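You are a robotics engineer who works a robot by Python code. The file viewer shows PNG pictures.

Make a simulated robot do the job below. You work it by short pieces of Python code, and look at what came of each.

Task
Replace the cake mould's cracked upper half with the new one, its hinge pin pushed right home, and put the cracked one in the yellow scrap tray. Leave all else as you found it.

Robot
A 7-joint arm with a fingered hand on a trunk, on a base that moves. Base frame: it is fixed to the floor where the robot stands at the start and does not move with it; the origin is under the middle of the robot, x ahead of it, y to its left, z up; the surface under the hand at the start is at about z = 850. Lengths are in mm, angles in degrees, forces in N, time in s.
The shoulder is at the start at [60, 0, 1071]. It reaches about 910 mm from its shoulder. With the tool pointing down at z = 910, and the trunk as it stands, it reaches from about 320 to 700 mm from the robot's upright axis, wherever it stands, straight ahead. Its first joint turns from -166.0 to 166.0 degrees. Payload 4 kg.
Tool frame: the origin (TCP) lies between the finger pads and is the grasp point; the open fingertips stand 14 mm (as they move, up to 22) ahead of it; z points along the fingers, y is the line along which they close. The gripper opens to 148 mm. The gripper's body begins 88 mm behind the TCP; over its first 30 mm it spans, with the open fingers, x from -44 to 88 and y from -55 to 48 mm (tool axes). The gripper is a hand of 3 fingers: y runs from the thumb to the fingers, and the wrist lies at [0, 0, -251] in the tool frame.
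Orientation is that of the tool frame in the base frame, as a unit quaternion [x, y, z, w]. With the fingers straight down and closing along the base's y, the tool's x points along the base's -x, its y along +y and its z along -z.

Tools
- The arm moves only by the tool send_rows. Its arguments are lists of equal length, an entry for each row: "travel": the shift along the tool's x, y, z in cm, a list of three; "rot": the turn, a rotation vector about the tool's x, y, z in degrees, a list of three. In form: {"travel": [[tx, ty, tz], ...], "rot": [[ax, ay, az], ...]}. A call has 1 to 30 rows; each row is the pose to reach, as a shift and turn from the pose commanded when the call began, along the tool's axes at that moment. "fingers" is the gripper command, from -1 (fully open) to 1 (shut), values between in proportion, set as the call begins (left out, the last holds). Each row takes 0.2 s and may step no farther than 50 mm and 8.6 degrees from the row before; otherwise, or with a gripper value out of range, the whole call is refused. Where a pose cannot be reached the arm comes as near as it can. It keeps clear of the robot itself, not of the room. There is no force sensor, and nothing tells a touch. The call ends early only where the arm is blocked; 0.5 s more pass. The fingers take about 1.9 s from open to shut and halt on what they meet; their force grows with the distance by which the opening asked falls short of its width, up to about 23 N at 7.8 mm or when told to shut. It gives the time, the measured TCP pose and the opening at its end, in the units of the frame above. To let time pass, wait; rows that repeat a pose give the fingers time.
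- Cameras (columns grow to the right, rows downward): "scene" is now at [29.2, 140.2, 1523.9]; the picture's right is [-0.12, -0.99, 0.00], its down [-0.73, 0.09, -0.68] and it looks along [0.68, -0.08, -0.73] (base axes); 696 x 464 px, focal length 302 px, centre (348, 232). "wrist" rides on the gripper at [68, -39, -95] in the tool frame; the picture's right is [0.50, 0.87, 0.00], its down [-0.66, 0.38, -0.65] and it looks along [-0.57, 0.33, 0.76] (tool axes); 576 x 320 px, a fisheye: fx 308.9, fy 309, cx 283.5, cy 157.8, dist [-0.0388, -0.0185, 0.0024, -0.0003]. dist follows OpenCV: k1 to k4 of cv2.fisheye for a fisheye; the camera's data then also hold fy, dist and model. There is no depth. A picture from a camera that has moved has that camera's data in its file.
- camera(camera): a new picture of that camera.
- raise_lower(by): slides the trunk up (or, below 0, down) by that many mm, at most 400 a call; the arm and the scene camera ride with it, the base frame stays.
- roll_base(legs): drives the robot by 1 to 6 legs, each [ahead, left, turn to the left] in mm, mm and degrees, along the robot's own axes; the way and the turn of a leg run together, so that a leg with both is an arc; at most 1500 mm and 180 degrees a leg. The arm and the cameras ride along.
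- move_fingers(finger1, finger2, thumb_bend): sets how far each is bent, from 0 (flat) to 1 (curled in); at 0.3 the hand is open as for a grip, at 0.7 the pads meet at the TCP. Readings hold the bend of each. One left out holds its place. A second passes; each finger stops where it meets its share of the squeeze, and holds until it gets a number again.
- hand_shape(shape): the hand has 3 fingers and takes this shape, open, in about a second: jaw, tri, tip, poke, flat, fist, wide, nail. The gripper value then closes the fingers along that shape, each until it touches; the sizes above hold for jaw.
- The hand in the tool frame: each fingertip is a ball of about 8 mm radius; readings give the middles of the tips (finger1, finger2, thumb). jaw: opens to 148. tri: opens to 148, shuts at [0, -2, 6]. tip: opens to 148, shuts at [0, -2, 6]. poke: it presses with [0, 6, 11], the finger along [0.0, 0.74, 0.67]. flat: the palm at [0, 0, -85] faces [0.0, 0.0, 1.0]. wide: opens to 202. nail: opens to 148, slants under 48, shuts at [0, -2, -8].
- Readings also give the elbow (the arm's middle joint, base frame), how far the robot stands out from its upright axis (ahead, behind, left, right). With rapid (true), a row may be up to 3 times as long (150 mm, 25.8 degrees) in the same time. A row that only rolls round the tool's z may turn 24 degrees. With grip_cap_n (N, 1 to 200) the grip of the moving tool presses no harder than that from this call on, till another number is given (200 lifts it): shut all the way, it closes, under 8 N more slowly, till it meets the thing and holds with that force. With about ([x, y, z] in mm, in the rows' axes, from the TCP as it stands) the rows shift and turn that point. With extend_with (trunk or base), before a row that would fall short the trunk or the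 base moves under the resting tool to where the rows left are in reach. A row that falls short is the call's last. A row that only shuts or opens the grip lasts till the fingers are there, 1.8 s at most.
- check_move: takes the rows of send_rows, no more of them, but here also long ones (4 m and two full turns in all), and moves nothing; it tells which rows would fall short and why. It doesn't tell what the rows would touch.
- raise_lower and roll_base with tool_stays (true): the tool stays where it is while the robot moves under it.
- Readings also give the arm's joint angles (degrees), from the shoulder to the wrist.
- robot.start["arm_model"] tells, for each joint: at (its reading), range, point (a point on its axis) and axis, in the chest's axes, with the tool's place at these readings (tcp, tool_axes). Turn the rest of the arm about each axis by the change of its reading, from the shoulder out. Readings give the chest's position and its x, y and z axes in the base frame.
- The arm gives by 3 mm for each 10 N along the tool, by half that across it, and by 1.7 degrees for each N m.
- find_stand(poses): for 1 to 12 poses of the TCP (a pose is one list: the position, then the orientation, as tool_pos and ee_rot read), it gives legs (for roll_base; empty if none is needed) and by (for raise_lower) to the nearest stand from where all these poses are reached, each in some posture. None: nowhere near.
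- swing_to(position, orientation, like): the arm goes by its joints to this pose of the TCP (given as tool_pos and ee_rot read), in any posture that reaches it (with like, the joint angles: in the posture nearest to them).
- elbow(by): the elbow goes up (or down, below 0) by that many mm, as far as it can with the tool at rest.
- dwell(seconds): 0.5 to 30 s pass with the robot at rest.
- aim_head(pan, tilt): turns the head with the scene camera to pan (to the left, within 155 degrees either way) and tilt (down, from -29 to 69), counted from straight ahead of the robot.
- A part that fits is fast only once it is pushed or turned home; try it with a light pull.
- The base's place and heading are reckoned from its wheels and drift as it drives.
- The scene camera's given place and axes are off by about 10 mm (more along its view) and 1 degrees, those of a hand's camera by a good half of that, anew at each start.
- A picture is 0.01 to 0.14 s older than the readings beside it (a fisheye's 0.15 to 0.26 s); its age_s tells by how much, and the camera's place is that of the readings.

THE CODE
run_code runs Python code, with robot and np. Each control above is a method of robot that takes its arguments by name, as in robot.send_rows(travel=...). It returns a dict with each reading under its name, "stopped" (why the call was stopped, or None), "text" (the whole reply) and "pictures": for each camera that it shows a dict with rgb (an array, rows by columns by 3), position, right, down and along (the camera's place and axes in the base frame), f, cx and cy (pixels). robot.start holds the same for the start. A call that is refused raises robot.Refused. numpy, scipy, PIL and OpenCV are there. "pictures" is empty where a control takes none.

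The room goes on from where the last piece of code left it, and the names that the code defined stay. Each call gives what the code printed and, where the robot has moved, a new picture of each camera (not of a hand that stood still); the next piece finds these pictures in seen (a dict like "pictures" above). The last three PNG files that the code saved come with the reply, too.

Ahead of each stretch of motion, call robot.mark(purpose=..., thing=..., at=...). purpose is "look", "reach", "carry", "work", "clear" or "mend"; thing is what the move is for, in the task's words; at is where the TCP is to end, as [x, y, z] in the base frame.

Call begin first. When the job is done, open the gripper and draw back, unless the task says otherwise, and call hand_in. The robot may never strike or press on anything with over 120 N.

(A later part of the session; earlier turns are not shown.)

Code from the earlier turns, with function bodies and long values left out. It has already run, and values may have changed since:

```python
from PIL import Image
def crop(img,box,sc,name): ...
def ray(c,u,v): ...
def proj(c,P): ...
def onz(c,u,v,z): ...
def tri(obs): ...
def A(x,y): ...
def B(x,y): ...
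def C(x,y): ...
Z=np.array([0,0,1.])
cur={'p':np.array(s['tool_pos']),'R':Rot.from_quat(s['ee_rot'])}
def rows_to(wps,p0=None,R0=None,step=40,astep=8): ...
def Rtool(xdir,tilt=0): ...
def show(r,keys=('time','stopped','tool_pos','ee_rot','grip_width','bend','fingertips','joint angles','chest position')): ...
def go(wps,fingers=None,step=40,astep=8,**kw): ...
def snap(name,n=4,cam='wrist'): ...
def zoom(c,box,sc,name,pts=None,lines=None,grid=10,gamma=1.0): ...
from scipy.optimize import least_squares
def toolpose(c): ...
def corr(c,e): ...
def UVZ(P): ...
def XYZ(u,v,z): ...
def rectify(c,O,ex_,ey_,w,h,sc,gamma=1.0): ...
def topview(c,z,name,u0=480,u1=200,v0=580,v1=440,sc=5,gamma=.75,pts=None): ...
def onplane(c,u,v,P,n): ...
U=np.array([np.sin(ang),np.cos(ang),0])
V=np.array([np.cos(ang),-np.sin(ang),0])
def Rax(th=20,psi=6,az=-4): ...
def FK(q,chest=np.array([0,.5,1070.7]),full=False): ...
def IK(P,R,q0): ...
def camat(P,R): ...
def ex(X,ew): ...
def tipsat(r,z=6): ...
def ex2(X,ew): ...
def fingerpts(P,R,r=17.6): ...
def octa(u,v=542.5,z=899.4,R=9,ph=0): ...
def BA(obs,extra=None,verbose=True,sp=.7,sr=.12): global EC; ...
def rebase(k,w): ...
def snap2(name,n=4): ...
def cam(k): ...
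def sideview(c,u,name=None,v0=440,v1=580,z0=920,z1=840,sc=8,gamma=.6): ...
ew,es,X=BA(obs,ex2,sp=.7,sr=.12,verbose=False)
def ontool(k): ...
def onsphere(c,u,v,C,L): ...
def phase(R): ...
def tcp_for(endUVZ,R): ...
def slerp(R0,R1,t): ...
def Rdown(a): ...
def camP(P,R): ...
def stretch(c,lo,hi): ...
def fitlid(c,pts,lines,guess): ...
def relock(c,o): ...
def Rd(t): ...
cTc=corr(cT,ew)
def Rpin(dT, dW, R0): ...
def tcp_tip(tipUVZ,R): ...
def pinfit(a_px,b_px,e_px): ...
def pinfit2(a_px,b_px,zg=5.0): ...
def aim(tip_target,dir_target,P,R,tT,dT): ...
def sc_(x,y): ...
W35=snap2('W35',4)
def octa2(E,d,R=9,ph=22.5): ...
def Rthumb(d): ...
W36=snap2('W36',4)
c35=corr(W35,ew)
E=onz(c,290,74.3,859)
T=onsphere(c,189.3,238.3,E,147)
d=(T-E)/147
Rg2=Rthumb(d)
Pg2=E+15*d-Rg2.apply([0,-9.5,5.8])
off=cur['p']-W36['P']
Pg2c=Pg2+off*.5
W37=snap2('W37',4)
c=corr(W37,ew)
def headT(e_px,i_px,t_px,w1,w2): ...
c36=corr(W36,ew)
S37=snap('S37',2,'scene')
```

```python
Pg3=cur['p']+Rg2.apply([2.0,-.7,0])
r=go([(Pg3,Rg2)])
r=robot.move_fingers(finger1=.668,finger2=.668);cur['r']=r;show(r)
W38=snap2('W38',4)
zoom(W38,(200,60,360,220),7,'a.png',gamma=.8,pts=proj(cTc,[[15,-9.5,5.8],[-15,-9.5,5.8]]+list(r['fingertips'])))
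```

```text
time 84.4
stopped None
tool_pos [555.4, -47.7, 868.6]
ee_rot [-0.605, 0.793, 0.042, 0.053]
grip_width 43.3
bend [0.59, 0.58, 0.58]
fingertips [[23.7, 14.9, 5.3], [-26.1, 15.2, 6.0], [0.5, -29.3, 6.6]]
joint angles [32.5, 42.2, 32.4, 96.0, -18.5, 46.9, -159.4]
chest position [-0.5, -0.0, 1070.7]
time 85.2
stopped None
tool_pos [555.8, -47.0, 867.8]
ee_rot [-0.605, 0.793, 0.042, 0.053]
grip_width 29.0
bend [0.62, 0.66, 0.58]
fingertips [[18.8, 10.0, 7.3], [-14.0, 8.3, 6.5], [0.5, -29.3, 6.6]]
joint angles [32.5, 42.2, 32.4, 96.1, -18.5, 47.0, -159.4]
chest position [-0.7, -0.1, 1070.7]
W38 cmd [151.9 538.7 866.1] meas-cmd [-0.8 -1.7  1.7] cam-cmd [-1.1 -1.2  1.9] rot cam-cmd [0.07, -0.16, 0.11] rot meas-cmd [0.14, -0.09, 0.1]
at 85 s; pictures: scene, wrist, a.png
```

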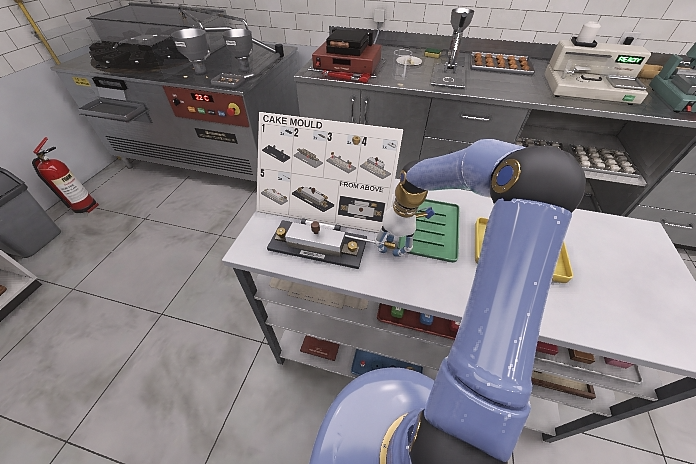

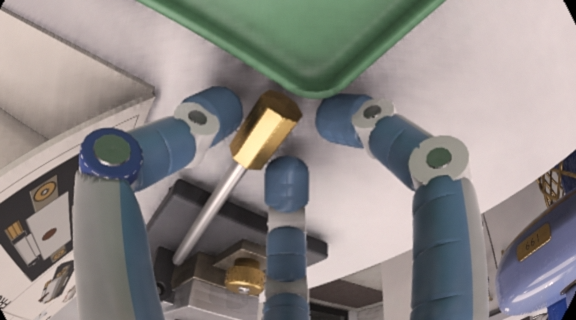

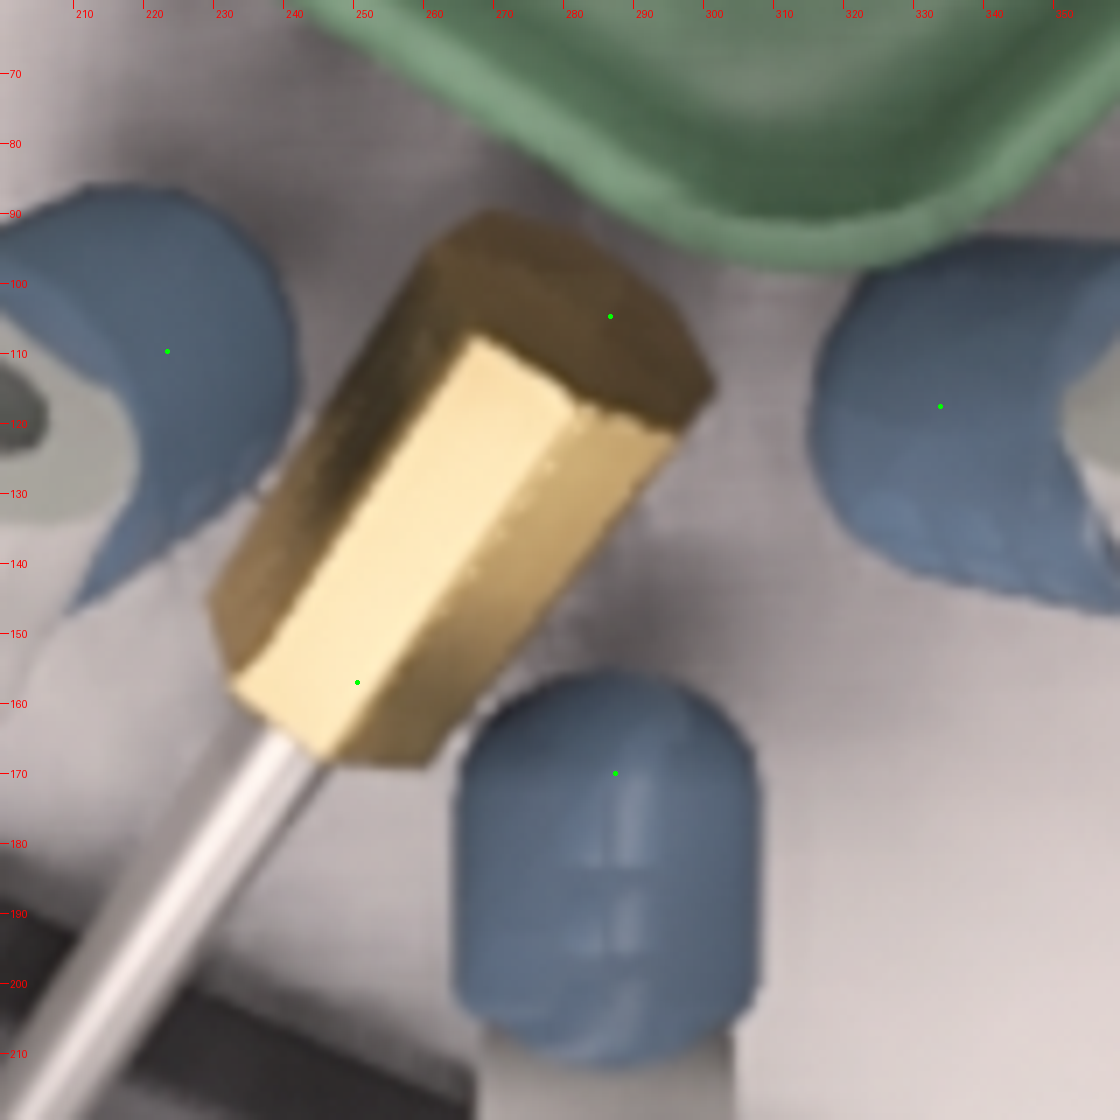

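```python
Pg4=Pg3+Rg2.apply([-.5,-1.8,-2.2])
r=go([(Pg4,Rg2)])
r=robot.move_fingers(finger1=.672,finger2=.672);cur['r']=r;show(r)
W39=snap2('W39',4)
zoom(W39,(200,60,360,220),7,'a.png',gamma=.8,pts=proj(cTc,[[15,-9.5,5.8],[-15,-9.5,5.8]]+list(r['fingertips'])))
```

```text
time 85.9
stopped None
tool_pos [559.3, -47.1, 870.5]
ee_rot [-0.605, 0.793, 0.042, 0.053]
grip_width 28.2
bend [0.63, 0.66, 0.58]
fingertips [[18.0, 10.4, 6.4], [-14.0, 8.3, 6.5], [0.5, -29.3, 6.6]]
joint angles [32.4, 42.4, 32.5, 95.3, -18.5, 47.4, -159.5]
chest position [-0.5, -0.1, 1070.7]
time 86.7
stopped None
tool_pos [559.3, -47.2, 870.5]
ee_rot [-0.605, 0.793, 0.042, 0.053]
grip_width 23.0
bend [0.67, 0.67, 0.58]
fingertips [[10.7, 7.0, 6.3], [-11.3, 5.3, 5.7], [0.5, -29.3, 6.6]]
joint angles [32.4, 42.4, 32.5, 95.4, -18.5, 47.4, -159.5]
chest position [-0.5, -0.1, 1070.7]
W39 cmd [152.3 540.4 868.3] meas-cmd [-0.2 -0.2  2.2] cam-cmd [0.1 0.1 1.8] rot cam-cmd [0.03, -0.03, 0.05] rot meas-cmd [0.14, -0.09, 0.1]
at 87 s; pictures: scene, wrist, a.png
```

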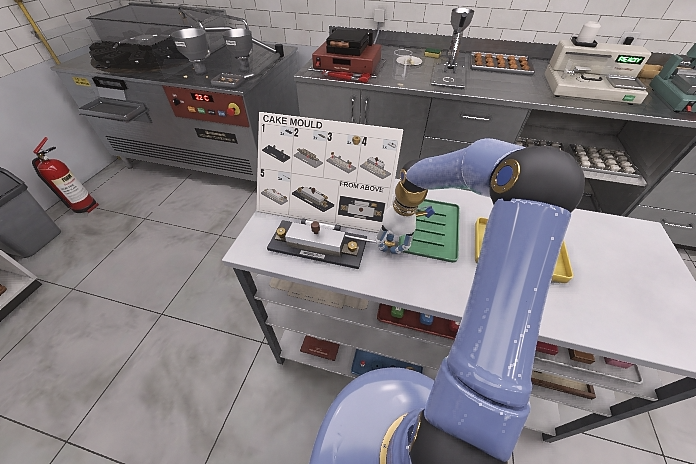

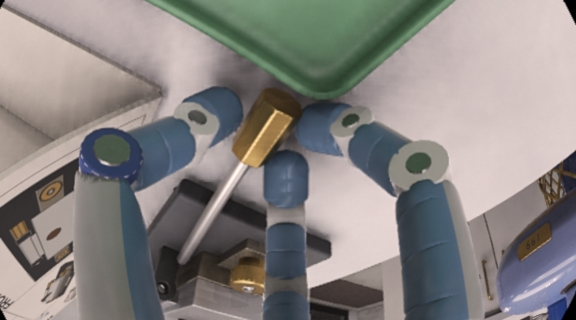

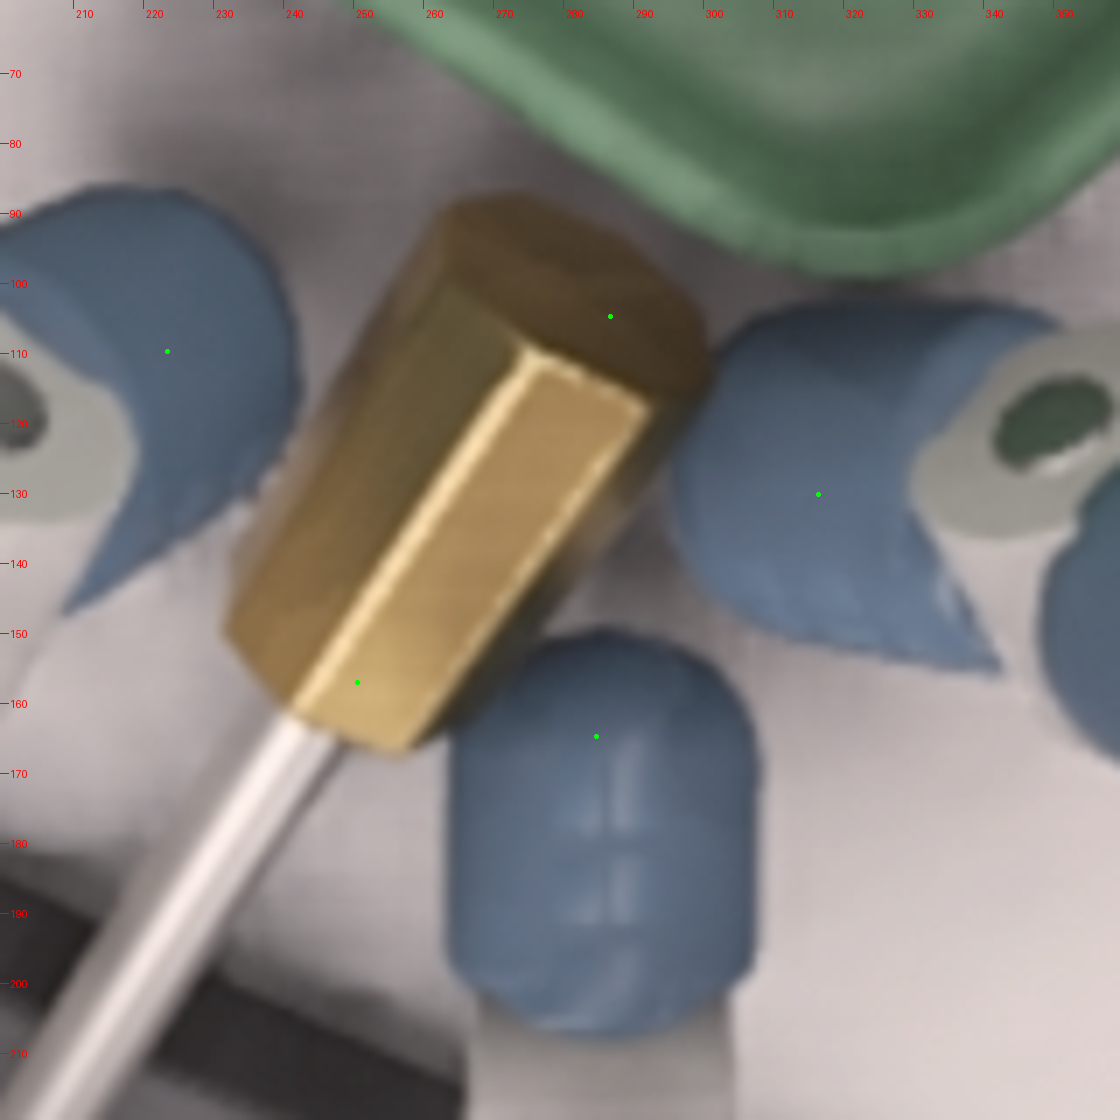

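```python
headT((281,103.5),(247,153),(181,262),(261.5,91),(301.5,113))
Pg5=Pg4+Rg2.apply([0,0,4.0])
r=go([(Pg5,Rg2,2)])
W40=snap2('W40',3)
r=robot.move_fingers(thumb_bend=.72);cur['r']=r;show(r)
W41=snap2('W41',4)
zoom(W40,(200,60,360,220),6,'a.png',gamma=.8,pts=proj(cTc,[[15,-9.5,5.8],[-15,-9.5,5.8]]))
zoom(W41,(200,60,360,220),6,'b.png',gamma=.8,pts=proj(cTc,[[15,-9.5,5.8],[-15,-9.5,5.8]]+list(r['fingertips'])))
```

```text
6 [ 14.3 -11.6   6. ] [-132.6   -8.3   10. ] inner px [0.2 2.2] w 17.5
8 [ 13.2 -11.    8. ] [-133.7   -8.1   10.6] inner px [0.5 1.6] w 17.9
10 [ 12.2 -10.4  10. ] [-134.8   -7.9   11.1] inner px [0.9 1.1] w 18.3
12 [11.2 -9.8 12. ] [-135.8   -7.7   11.7] inner px [1.2 0.6] w 18.6
time 87.6
stopped None
tool_pos [560.0, -47.2, 866.1]
ee_rot [-0.605, 0.793, 0.042, 0.053]
grip_width 22.9
bend [0.68, 0.67, 0.58]
fingertips [[10.5, 7.4, 5.3], [-12.6, 6.7, 5.9], [0.5, -29.3, 6.6]]
joint angles [32.2, 42.9, 32.3, 95.2, -18.7, 47.1, -159.4]
chest position [-0.8, -0.1, 1070.7]
W40 cmd [152.8 540.4 864.4] meas-cmd [-0.5  0.5  1.7] cam-cmd [-0.6  0.9  1.5] rot cam-cmd [0.02, -0.06, 0.04] rot meas-cmd [0.14, -0.09, 0.1]
time 89.0
stopped None
tool_pos [561.9, -47.3, 870.4]
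ee_rot [-0.606, 0.793, 0.035, 0.059]
grip_width 17.5
bend [0.67, 0.66, 0.68]
fingertips [[12.6, 8.3, 5.5], [-13.1, 7.3, 6.2], [0.3, -21.1, 11.2]]
joint angles [32.4, 42.3, 32.5, 95.5, -18.7, 46.4, -159.5]
chest position [-1.2, -0.0, 1070.7]
W41 cmd [152.8 540.4 864.4] meas-cmd [0.1 2.4 6. ] cam-cmd [-0.8  2.4  5.5] rot cam-cmd [-0.79, 0.12, -0.03] rot meas-cmd [-0.91, 0.07, 0.12]
at 89 s; pictures: scene, wrist, a.png, b.png
```

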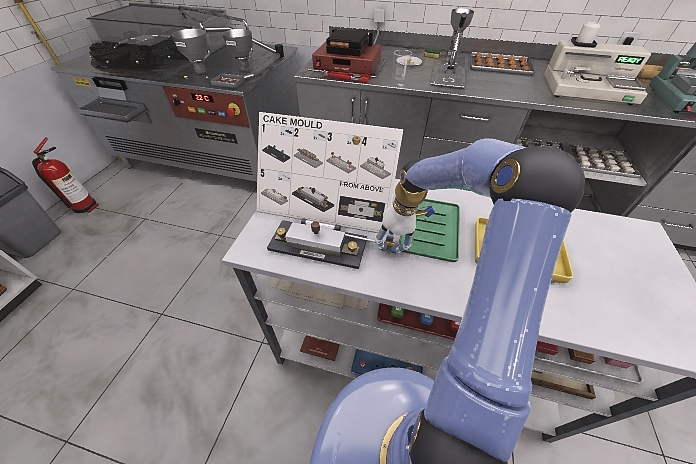

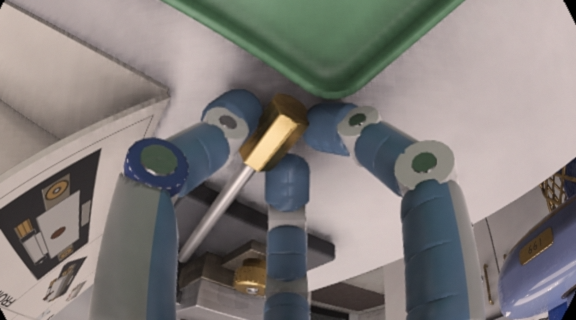

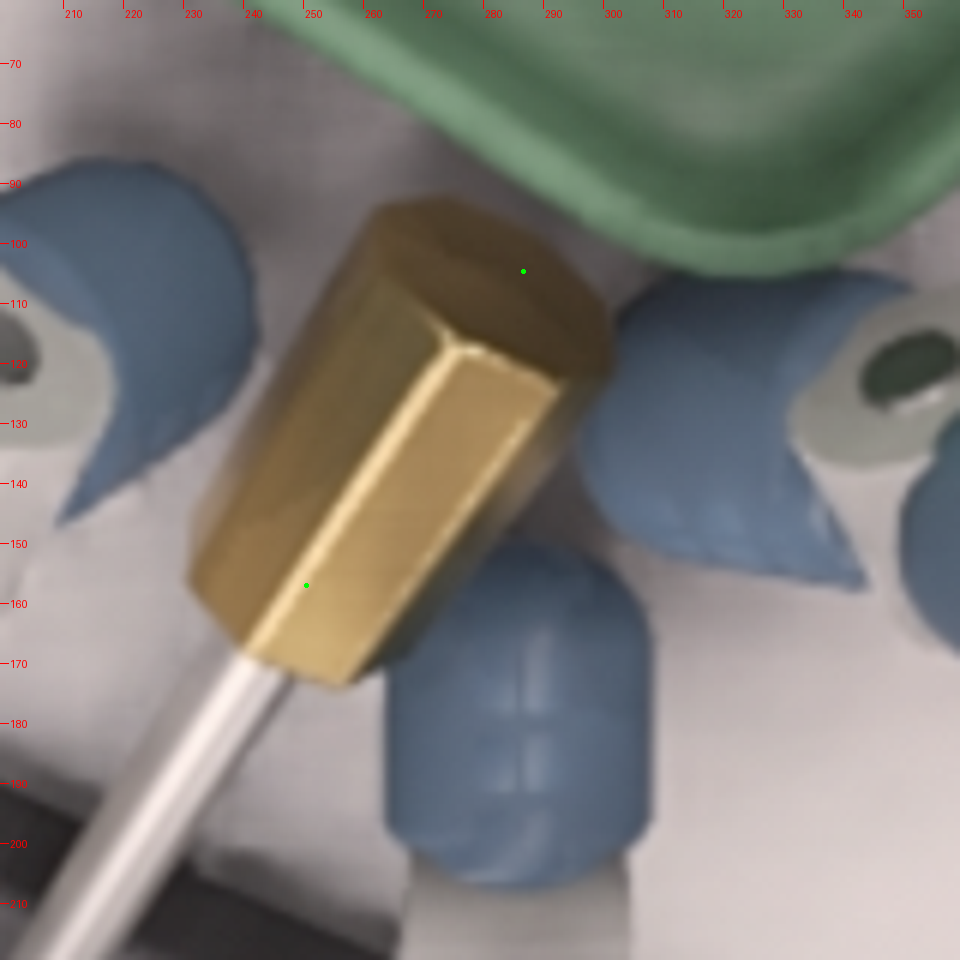

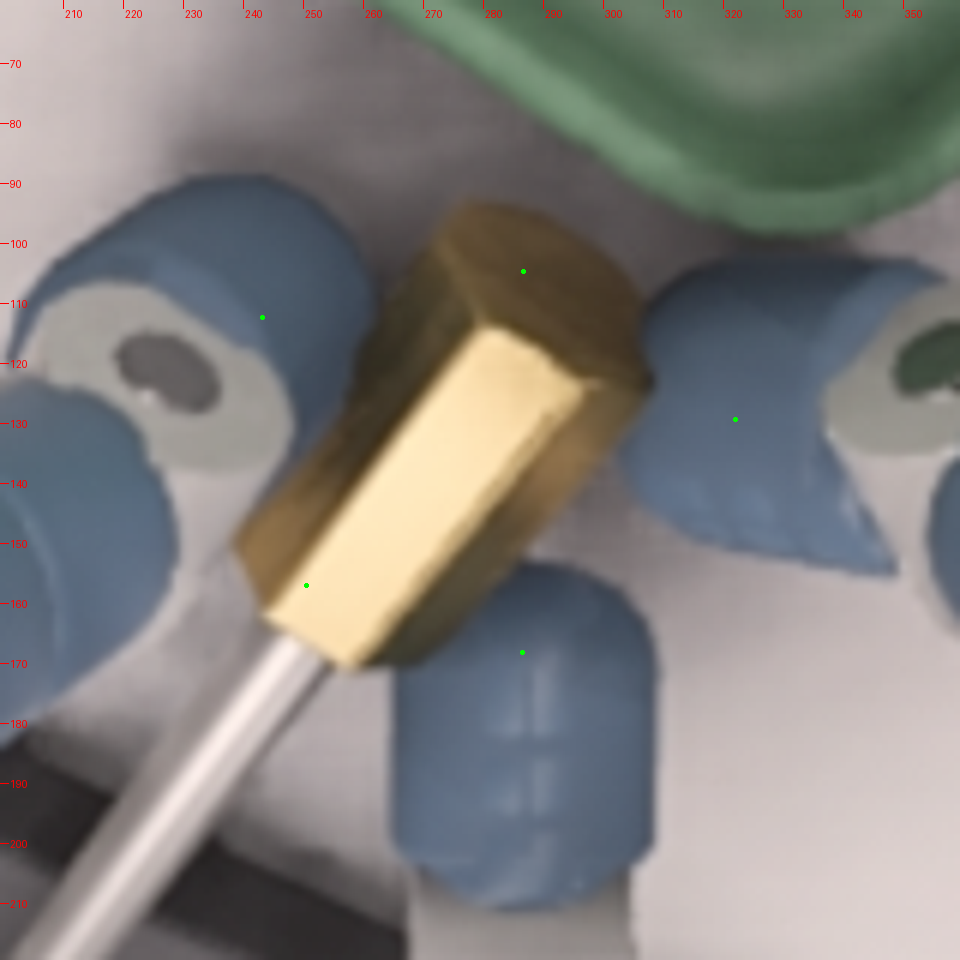

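```python
r=go([(Pg5+16*Z,Rg2,3.2)])
W42=snap2('W42',4)
zoom(W42,(150,60,360,290),5,'a.png',gamma=.8,pts=proj(cTc,[[15,-9.5,5.8],[-15,-9.5,5.8]]+list(r['fingertips'])))
S42=snap('S42',2,'scene');zoom(S42,(335,212,425,260),14,'c.png')
```

```text
time 90.4
stopped None
tool_pos [559.2, -49.0, 879.6]
ee_rot [-0.605, 0.793, 0.042, 0.054]
grip_width 16.3
bend [0.66, 0.67, 0.69]
fingertips [[12.5, 5.9, 6.7], [-11.4, 6.5, 7.2], [0.1, -22.0, 12.4]]
joint angles [32.8, 41.5, 33.0, 95.0, -18.1, 48.7, -159.7]
chest position [-0.5, -0.1, 1070.7]
W42 cmd [152.8 540.4 880.4] meas-cmd [-2.4  0.4 -0.8] cam-cmd [-2.1  0.2 -1.4] rot cam-cmd [-0.04, -0.04, 0.03] rot meas-cmd [0.07, 0.01, 0.1]
at 90 s; pictures: scene, wrist, a.png, c.png
```

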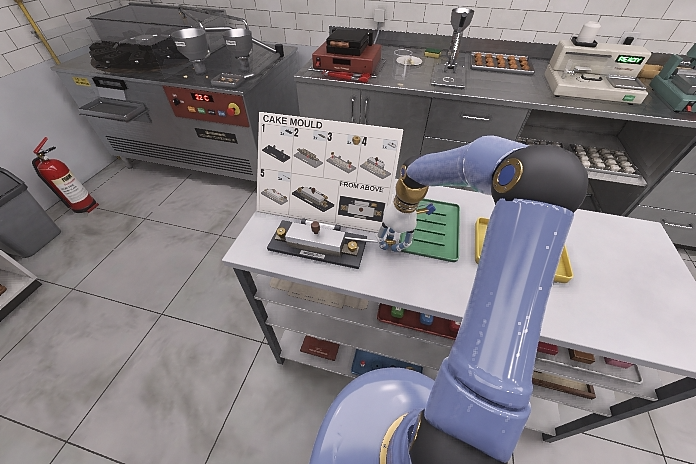

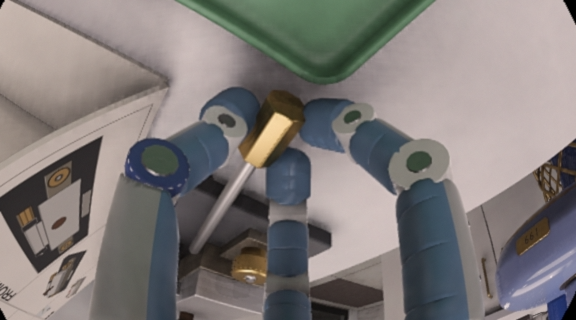

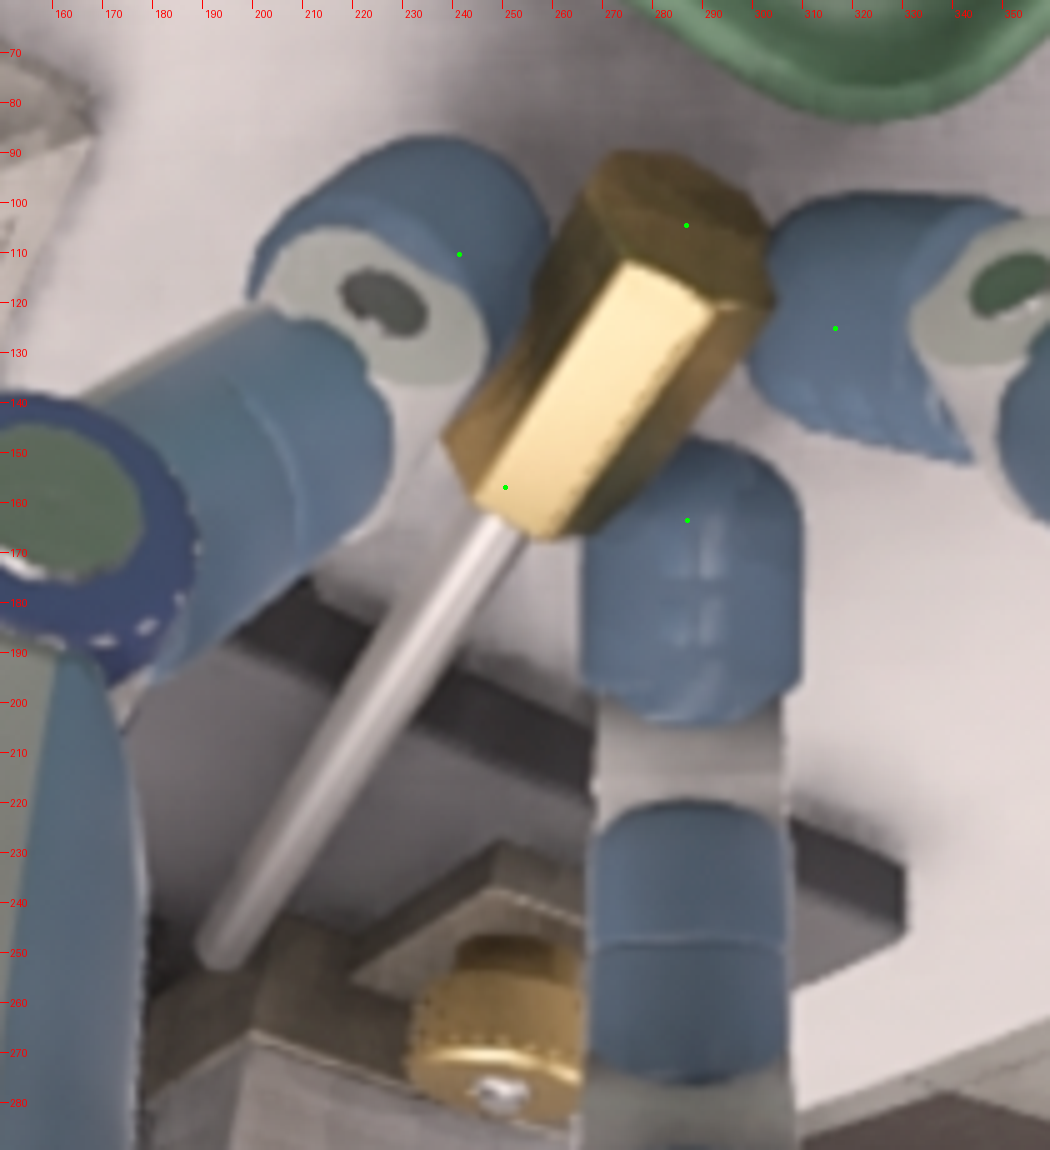

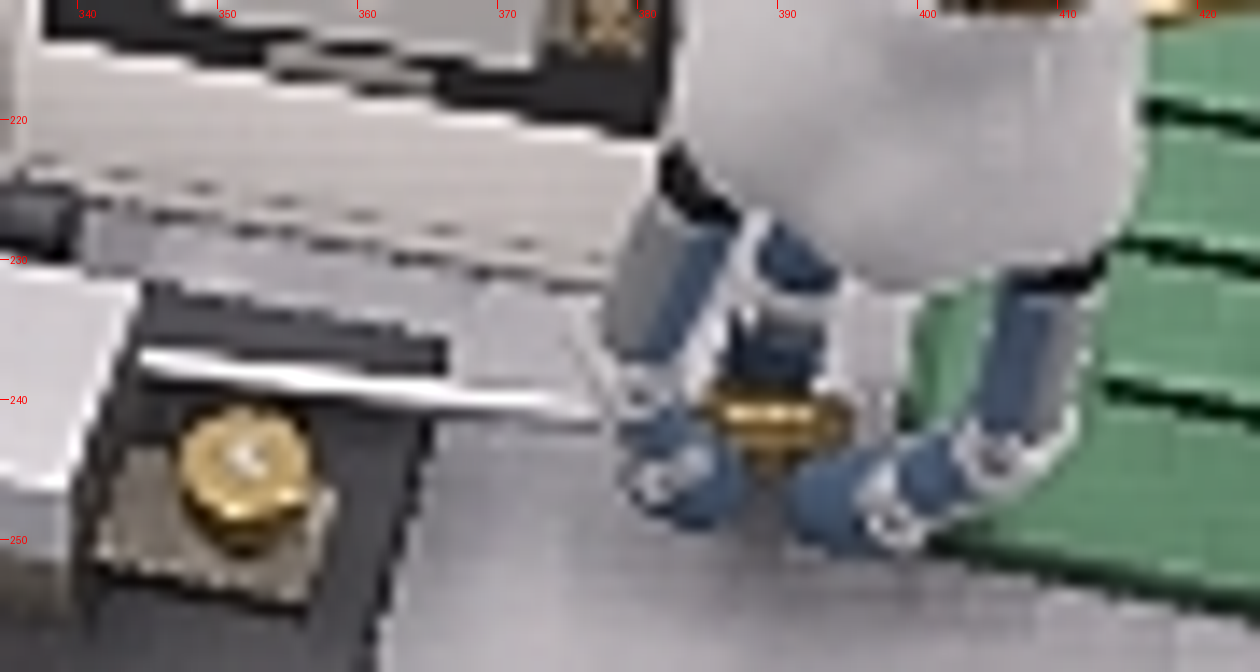

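```python
def scline(S,cols,r0,r1):
    # row of the bright shaft in given columns
    out=[]
    for u in cols:
        a,b=int(r0(u)),int(r1(u))+1
        g=S['rgb'][a:b,u].astype(float).mean(1);g=np.clip(g-(g.max()-70),0,None);out.append((u,a+(g*np.arange(len(g))).sum()/g.sum()))
    return np.array(out)
def pinpose(W,S,e_px,t_px,line,hc=None,soff=(.45,.3),zg=7.0):
    c=corr(W,ew);Sc=corr(S,es)
    def f(x):
        E_=x[:3];d_=x[3:]/np.linalg.norm(x[3:]);r_=[(proj(c,E_)[0]-e_px)/1.0,(proj(c,E_+147*d_)[0]-t_px)/.7,[(np.linalg.norm(x[3:])-1)*10]]
        r_.append([(W['R'].inv().apply(E_+15*d_-W['P'])[2]-zg)/1.5])
        if line is not None:
            a,b=proj(Sc,[E_+40*d_,E_+147*d_])
            r_.append([(a[1]+(b[1]-a[1])*(u+soff[0]-a[0])/(b[0]-a[0])-v-soff[1])/.8 for u,v in line])
        return np.concatenate(r_)
    x0=np.r_[W['P']+W['R'].apply([15,-8,7]),W['R'].apply([-1,0,0])]
    res=least_squares(f,x0);E_=res.x[:3];d_=res.x[3:]/np.linalg.norm(res.x[3:]);T_=E_+147*d_
    print('end',UVZ(E_),'tip',UVZ(T_),'pitch',round(np.degrees(np.arcsin(d_[2])),1),'yaw',round(np.degrees(np.arctan2(d_@V,d_@U)),1),'tool',W['R'].inv().apply(E_-W['P']),W['R'].inv().apply(T_-W['P']),'res',res.fun.round(1))
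    return E_,d_
ln=scline(S42,[346,350,354,358,362],lambda u:235+(u-344)*.13,lambda u:239+(u-344)*.13);print(ln)
E,d=pinpose(W42,S42,(286,105),(194,251),None)
E,d=pinpose(W42,S42,(286,105),(194,251),ln)
print('at edge',(E+d*(222-E@U)/(d@U))[2])
print(pinpose(W41,None or S42,(289,108),(181,260),None))
```

```text
[[346.  237. ]
 [350.  238. ]
 [354.  238. ]
 [358.  238.9]
 [362.  239. ]]
end [138.2 551.6 872.3] tip [283.4 529.3 876. ] pitch 1.4 yaw -8.7 tool [15.  -9.8  5.3] [-130.8   -0.7   21.6] res [-0.  0.  0. -0.  0. -0.]
end [137.6 552.  873.1] tip [282.8 529.7 876.5] pitch 1.3 yaw -8.7 tool [ 15.5 -10.1   4.5] [-130.3   -1.    21.1] res [ 0.  -0.1 -0.5  0.2  0.  -0.6  1.2  0.3  0.7  0.   0.2]
at edge 875.0985709066478
end [140.5 551.  860. ] tip [286.3 538.3 874.7] pitch 5.7 yaw -5.0 tool [13.8 -7.8  6.5] [-133.1   -8.5   11.8] res [0. 0. 0. 0. 0. 0.]
(array([565.2, -61.8, 860. ]), array([0.3, 1. , 0.1]))
at 90 s; pictures: none, as the robot has not moved
```

```python
P,R=W42['P'],W42['R'];eT=R.inv().apply(E-P);tT=R.inv().apply(E+147*d-P);dT=(tT-eT)/147
Pa,Ra2=aim(XYZ(284,542.5,899.5),XYZ(1,0,.01),P,R,tT,dT)
print(UVZ(Pa),UVZ((Ra2*cur['R'].inv()).as_rotvec(degrees=True)))
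robot.mark(purpose='carry',thing="hinge pin",at=Pa.tolist())
Rm=slerp(cur['R'],Ra2,.6)
wp=[(cur['p']+(Pa-cur['p'])*.4-1.5*U,Rm),(Pa-2*Z,Ra2),(Pa,Ra2)]
r=go(wp,step=5,astep=2)
W43=snap2('W43',4)
c=corr(W43,ew)
zoom(W43,(150,60,360,290),5,'a.png',gamma=.7,pts=np.vstack([proj(cTc,[eT,tT]),proj(c,XYZ(298.5,542.5,899))]))
S43=snap('S43',2,'scene');zoom(S43,(325,212,415,260),14,'c.png')
```

```text
[153.9 533.1 905.1] [ 0.1 -0.7 -8.7]
time 92.1
stopped None
tool_pos [553.4, -43.1, 905.7]
ee_rot [-0.545, 0.836, 0.035, 0.05]
grip_width 16.3
bend [0.66, 0.67, 0.69]
fingertips [[12.5, 5.9, 6.7], [-11.4, 6.5, 7.2], [0.1, -22.0, 12.4]]
joint angles [31.8, 36.9, 32.0, 96.6, -15.5, 49.8, -151.7]
chest position [-0.4, -0.1, 1070.7]
W43 cmd [153.9 533.1 905.1] meas-cmd [-0.   0.2  0.6] cam-cmd [-1.3  1.1  1. ] rot cam-cmd [0.21, -0.1, 0.1] rot meas-cmd [0.14, -0.08, 0.36]
at 92 s; pictures: scene, wrist, a.png, c.png
```

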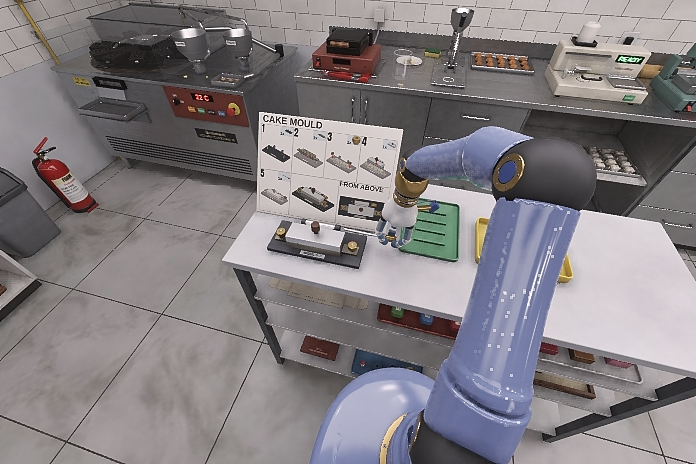

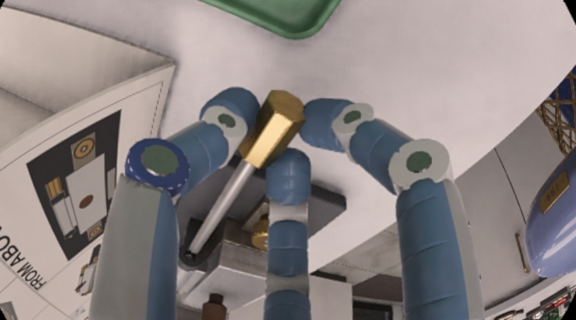

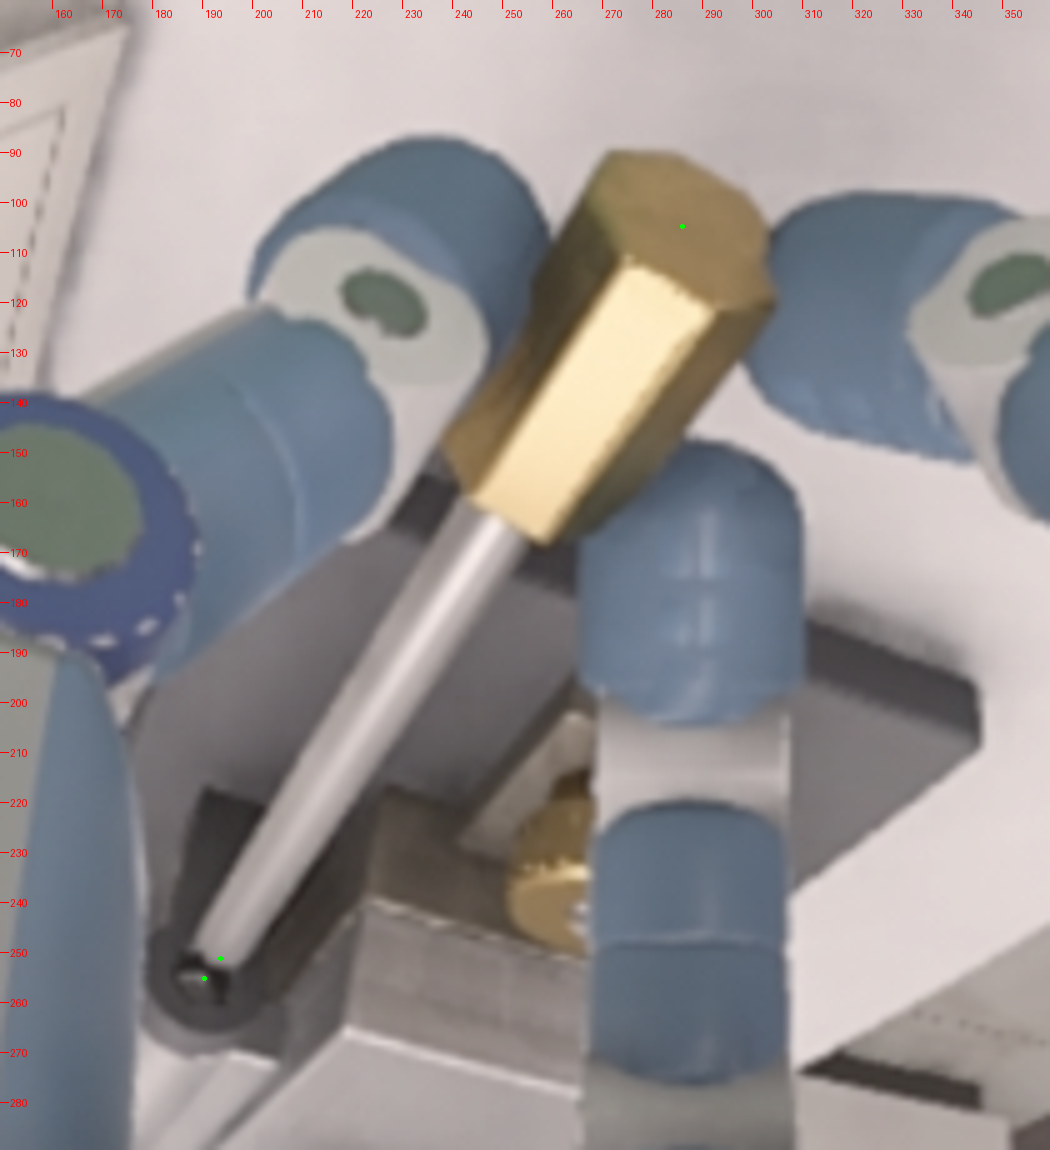

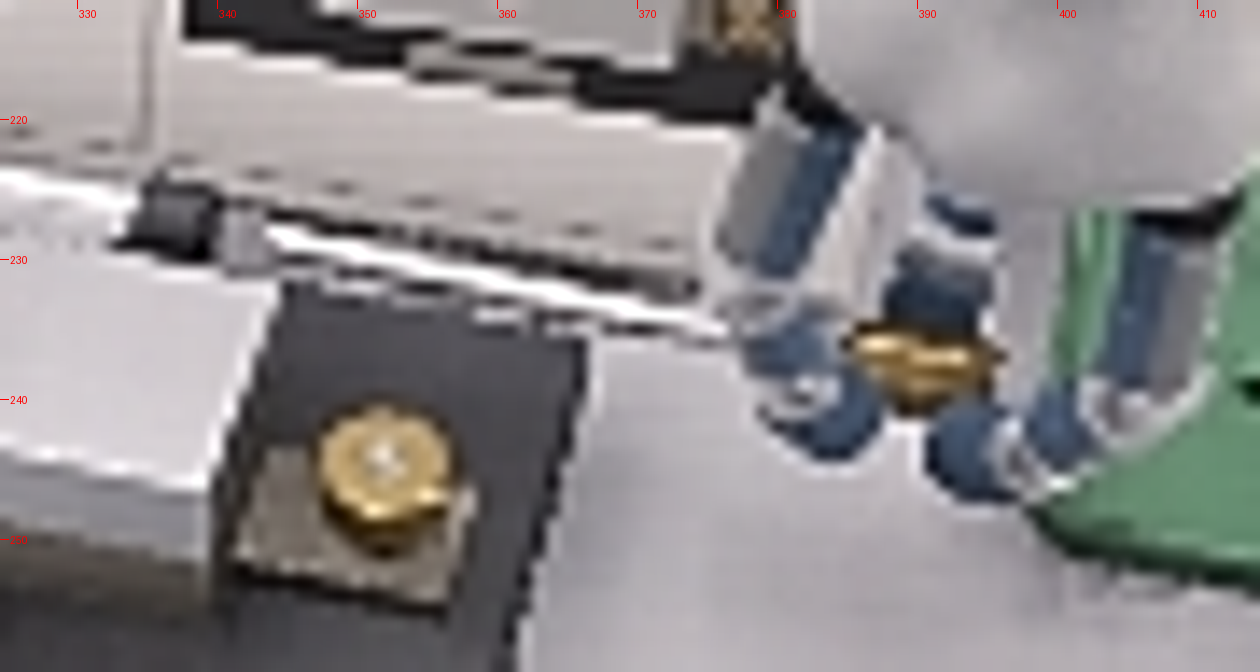

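```python
print(cur['p'],UVZ(cur['p']));print(cur['R']); print(cur['r']['text'])
print(eT,tT,dT)
```

```text
[553.2 -43.  905.1] [153.9 533.1 905.1]
Rotation.from_matrix(array([[-0.4, -0.9,  0. ],
                            [-0.9,  0.4,  0.1],
                            [-0.1,  0. , -1. ]]))
time: 92.1
tool_pos: [553.4, -43.1, 905.7]
ee_rot: [-0.545, 0.836, 0.035, 0.05]
grip_width: 16.3
shape: fingers
bend: [0.66, 0.67, 0.69]
fingertips: [[12.5, 5.9, 6.7], [-11.4, 6.5, 7.2], [0.1, -22.0, 12.4]]
joint angles: [31.8, 36.9, 32.0, 96.6, -15.5, 49.8, -151.7]
elbow: [262.5, -103.5, 1324.2]
joints allow a turn about the tool's z of: [360.0, -50.0]
trunk travel left (down, up): [-506.0, 84.0]
robot x, y, heading: [1.4, -4.8, 0.1]
stands out: [606.0, 285.0, 326.0, 261.0]
chest position: [-0.4, -0.1, 1070.7]
chest axes: [[1.0, 0.0, -0.0002], [0.0, 1.0, 0.0], [0.0002, 0.0, 1.0]]
head pan, tilt: [-6.9, 47.1]
[ 15.5 -10.1   4.5] [-130.3   -1.    21.1] [-1.   0.1  0.1]
at 92 s; pictures: none, as the robot has not moved
```

```python
W44=snap2('W44',6);S44=snap('S44',6,'scene')
Image.fromarray(W44['rgb']).resize((1152,640),Image.BICUBIC).save('a.png')
c=corr(W44,ew)
zoom(W44,(150,215,260,300),9,'b.png',pts=proj(c,[XYZ(298.5,542.5,899)]),gamma=.8)
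zoom(S44,(300,190,420,270),8,'c.png')
```

```text
W44 cmd [153.9 533.1 905.1] meas-cmd [-0.   0.2  0.6] cam-cmd [-1.3  1.1  1. ] rot cam-cmd [0.21, -0.1, 0.1] rot meas-cmd [0.14, -0.08, 0.36]
at 92 s; pictures: a.png, b.png, c.png
```

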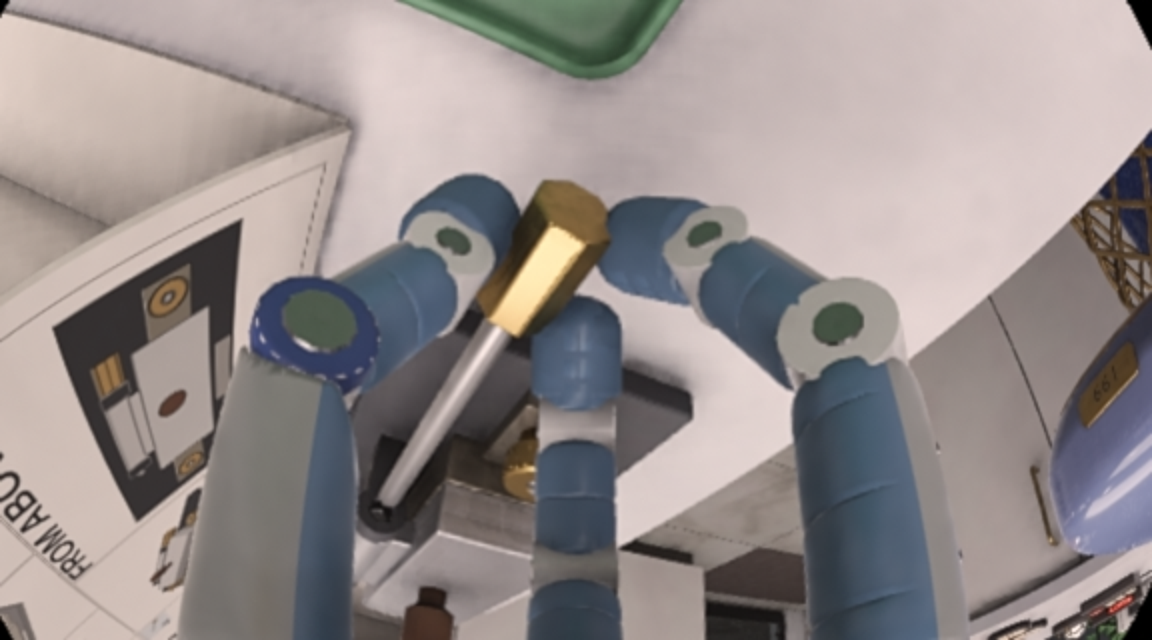

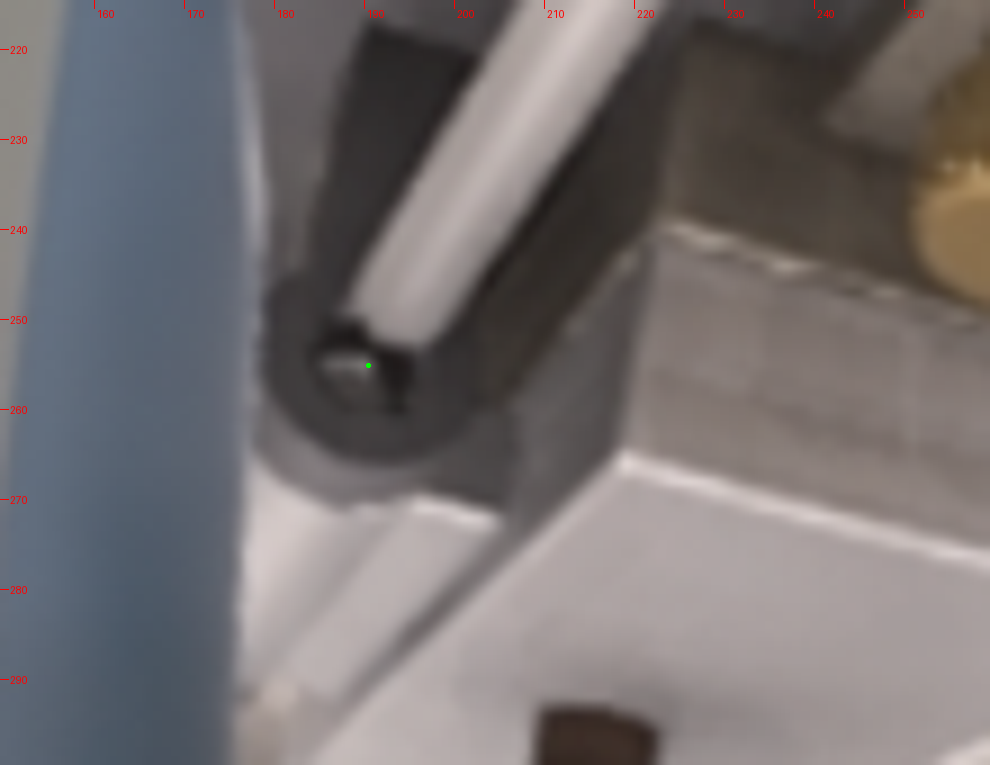

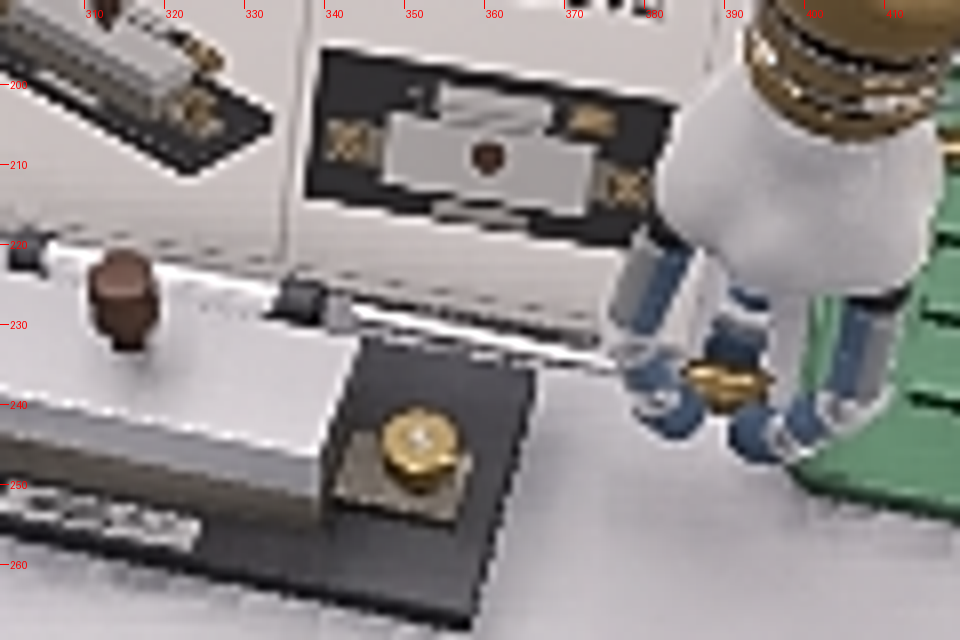

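```python
c=corr(W44,ew)
for u in (170,200,250,280,284,286,290,298.5):
    print(u,proj(c,[XYZ(u,542.5,899)]).round(1), proj(c,[XYZ(u,543.5,899)]).round(1)-proj(c,[XYZ(u,542.5,899)]).round(1), proj(c,[XYZ(u,542.5,900)]).round(1)-proj(c,[XYZ(u,542.5,899)]).round(1))
L=[proj(c,[XYZ(u,542.5+dv,899) for u in np.linspace(170,298.5,20)]) for dv in (0,)]
tp=W44['P']+W44['R'].apply(tT);ep=W44['P']+W44['R'].apply(eT)
print(UVZ(tp),UVZ(ep))
zoom(W44,(160,80,320,280),5,'b.png',lines=L+[proj(c,[ep+(tp-ep)*t for t in np.linspace(0,1,20)])],gamma=.8)
Sc=corr(S44,es)
print(scline(S44,range(344,378,3),lambda u:226+(u-344)*.2,lambda u:230.5+(u-344)*.2).round(1))
print(proj(Sc,[XYZ(u,543.7,898.5) for u in (286,260,230,200,170,140)]).round(1))
```

```text
170 [[253.  155.8]] [[-2.1 -0.8]] [[-0.3  1.6]]
200 [[230.5 190.9]] [[-1.8 -0.7]] [[-0.3  1.5]]
250 [[205.6 230.4]] [[-1.4 -0.5]] [[-0.2  1.4]]
280 [[195.5 246.8]] [[-1.3 -0.4]] [[-0.3  1.2]]
284 [[194.3 248.7]] [[-1.2 -0.4]] [[-0.2  1.2]]
286 [[193.8 249.7]] [[-1.3 -0.5]] [[-0.3  1.1]]
290 [[192.7 251.5]] [[-1.3 -0.4]] [[-0.3  1.1]]
298.5 [[190.4 255.1]] [[-1.2 -0.4]] [[-0.2  1.1]]
[285.1 542.5 900.6] [138.1 542.7 899.3]
[[344.  228. ]
 [347.  228.9]
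 [350.  229.5]
 [353.  230. ]
 [356.  231. ]
 [359.  231.3]
 [362.  232. ]
 [365.  232.7]
 [368.  233. ]
 [371.  234. ]
 [374.  234.4]
 [377.  234.3]]
[[343.9 229. ]
 [352.9 230.6]
 [363.4 232.5]
 [374.1 234.3]
 [384.9 236.3]
 [395.8 238.2]]
at 92 s; pictures: b.png
```

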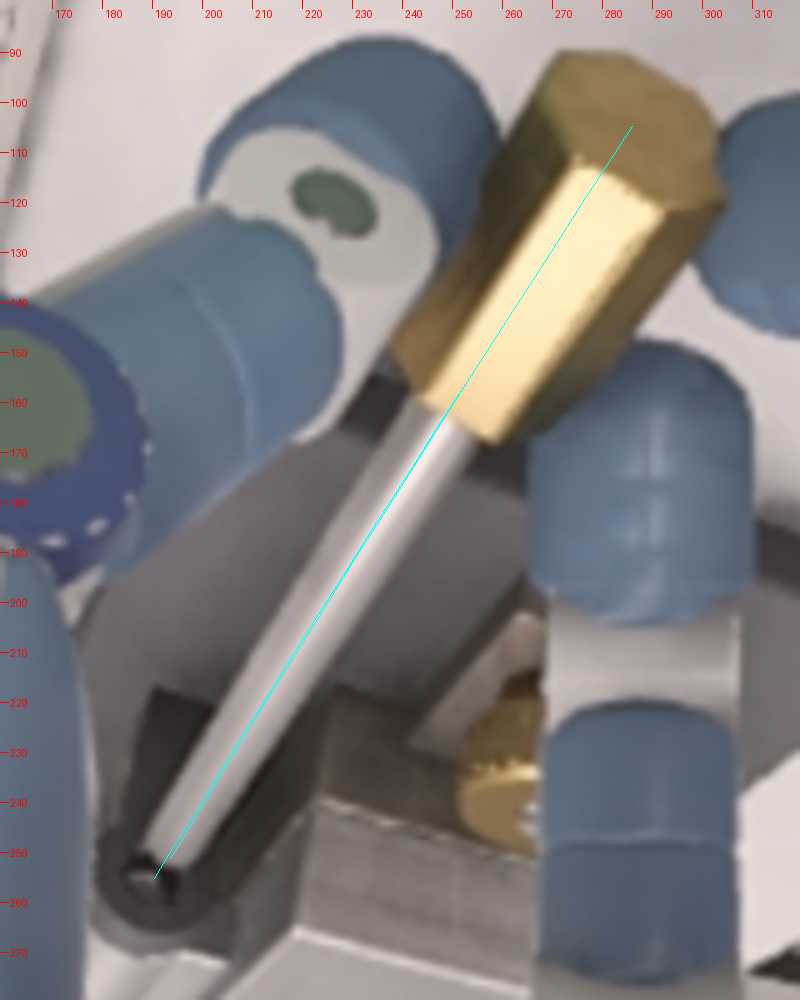

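```python
P=cur['p']+XYZ(8.5,0.2,-1.2)
robot.mark(purpose='carry',thing='hinge pin',at=(P+XYZ(90,0,0)).tolist())
r=go([(P,cur['R'],3)])
W45=snap2('W45',6);S45=snap('S45',6,'scene')
c=corr(W45,ew)
zoom(W45,(150,205,260,290),9,'b.png',pts=proj(c,[XYZ(298.5,542.5,899)]),gamma=.8)
zoom(S45,(320,205,410,255),10,'c.png')
print(scline(S45,range(344,375,3),lambda u:226+(u-344)*.2,lambda u:230.5+(u-344)*.2).round(1))
```

```text
time 93.2
stopped None
tool_pos [556.4, -37.2, 904.1]
ee_rot [-0.545, 0.836, 0.035, 0.05]
grip_width 16.3
bend [0.66, 0.67, 0.69]
fingertips [[12.5, 5.9, 6.7], [-11.4, 6.5, 7.2], [0.1, -22.0, 12.4]]
joint angles [30.6, 37.4, 31.8, 96.0, -15.8, 49.8, -150.6]
chest position [-0.4, -0.1, 1070.7]
W45 cmd [162.4 533.3 903.9] meas-cmd [-1.9  0.7  0.2] cam-cmd [-0.8  1.  -0.5] rot cam-cmd [0.22, 0.01, 0.12] rot meas-cmd [0.14, -0.08, 0.36]
[[344.  229. ]
 [347.  229.6]
 [350.  230. ]
 [353.  231. ]
 [356.  231.2]
 [359.  232. ]
 [362.  232.9]
 [365.  233. ]
 [368.  234. ]
 [371.  234.4]
 [374.  233.3]]
at 93 s; pictures: scene, wrist, b.png, c.png
```

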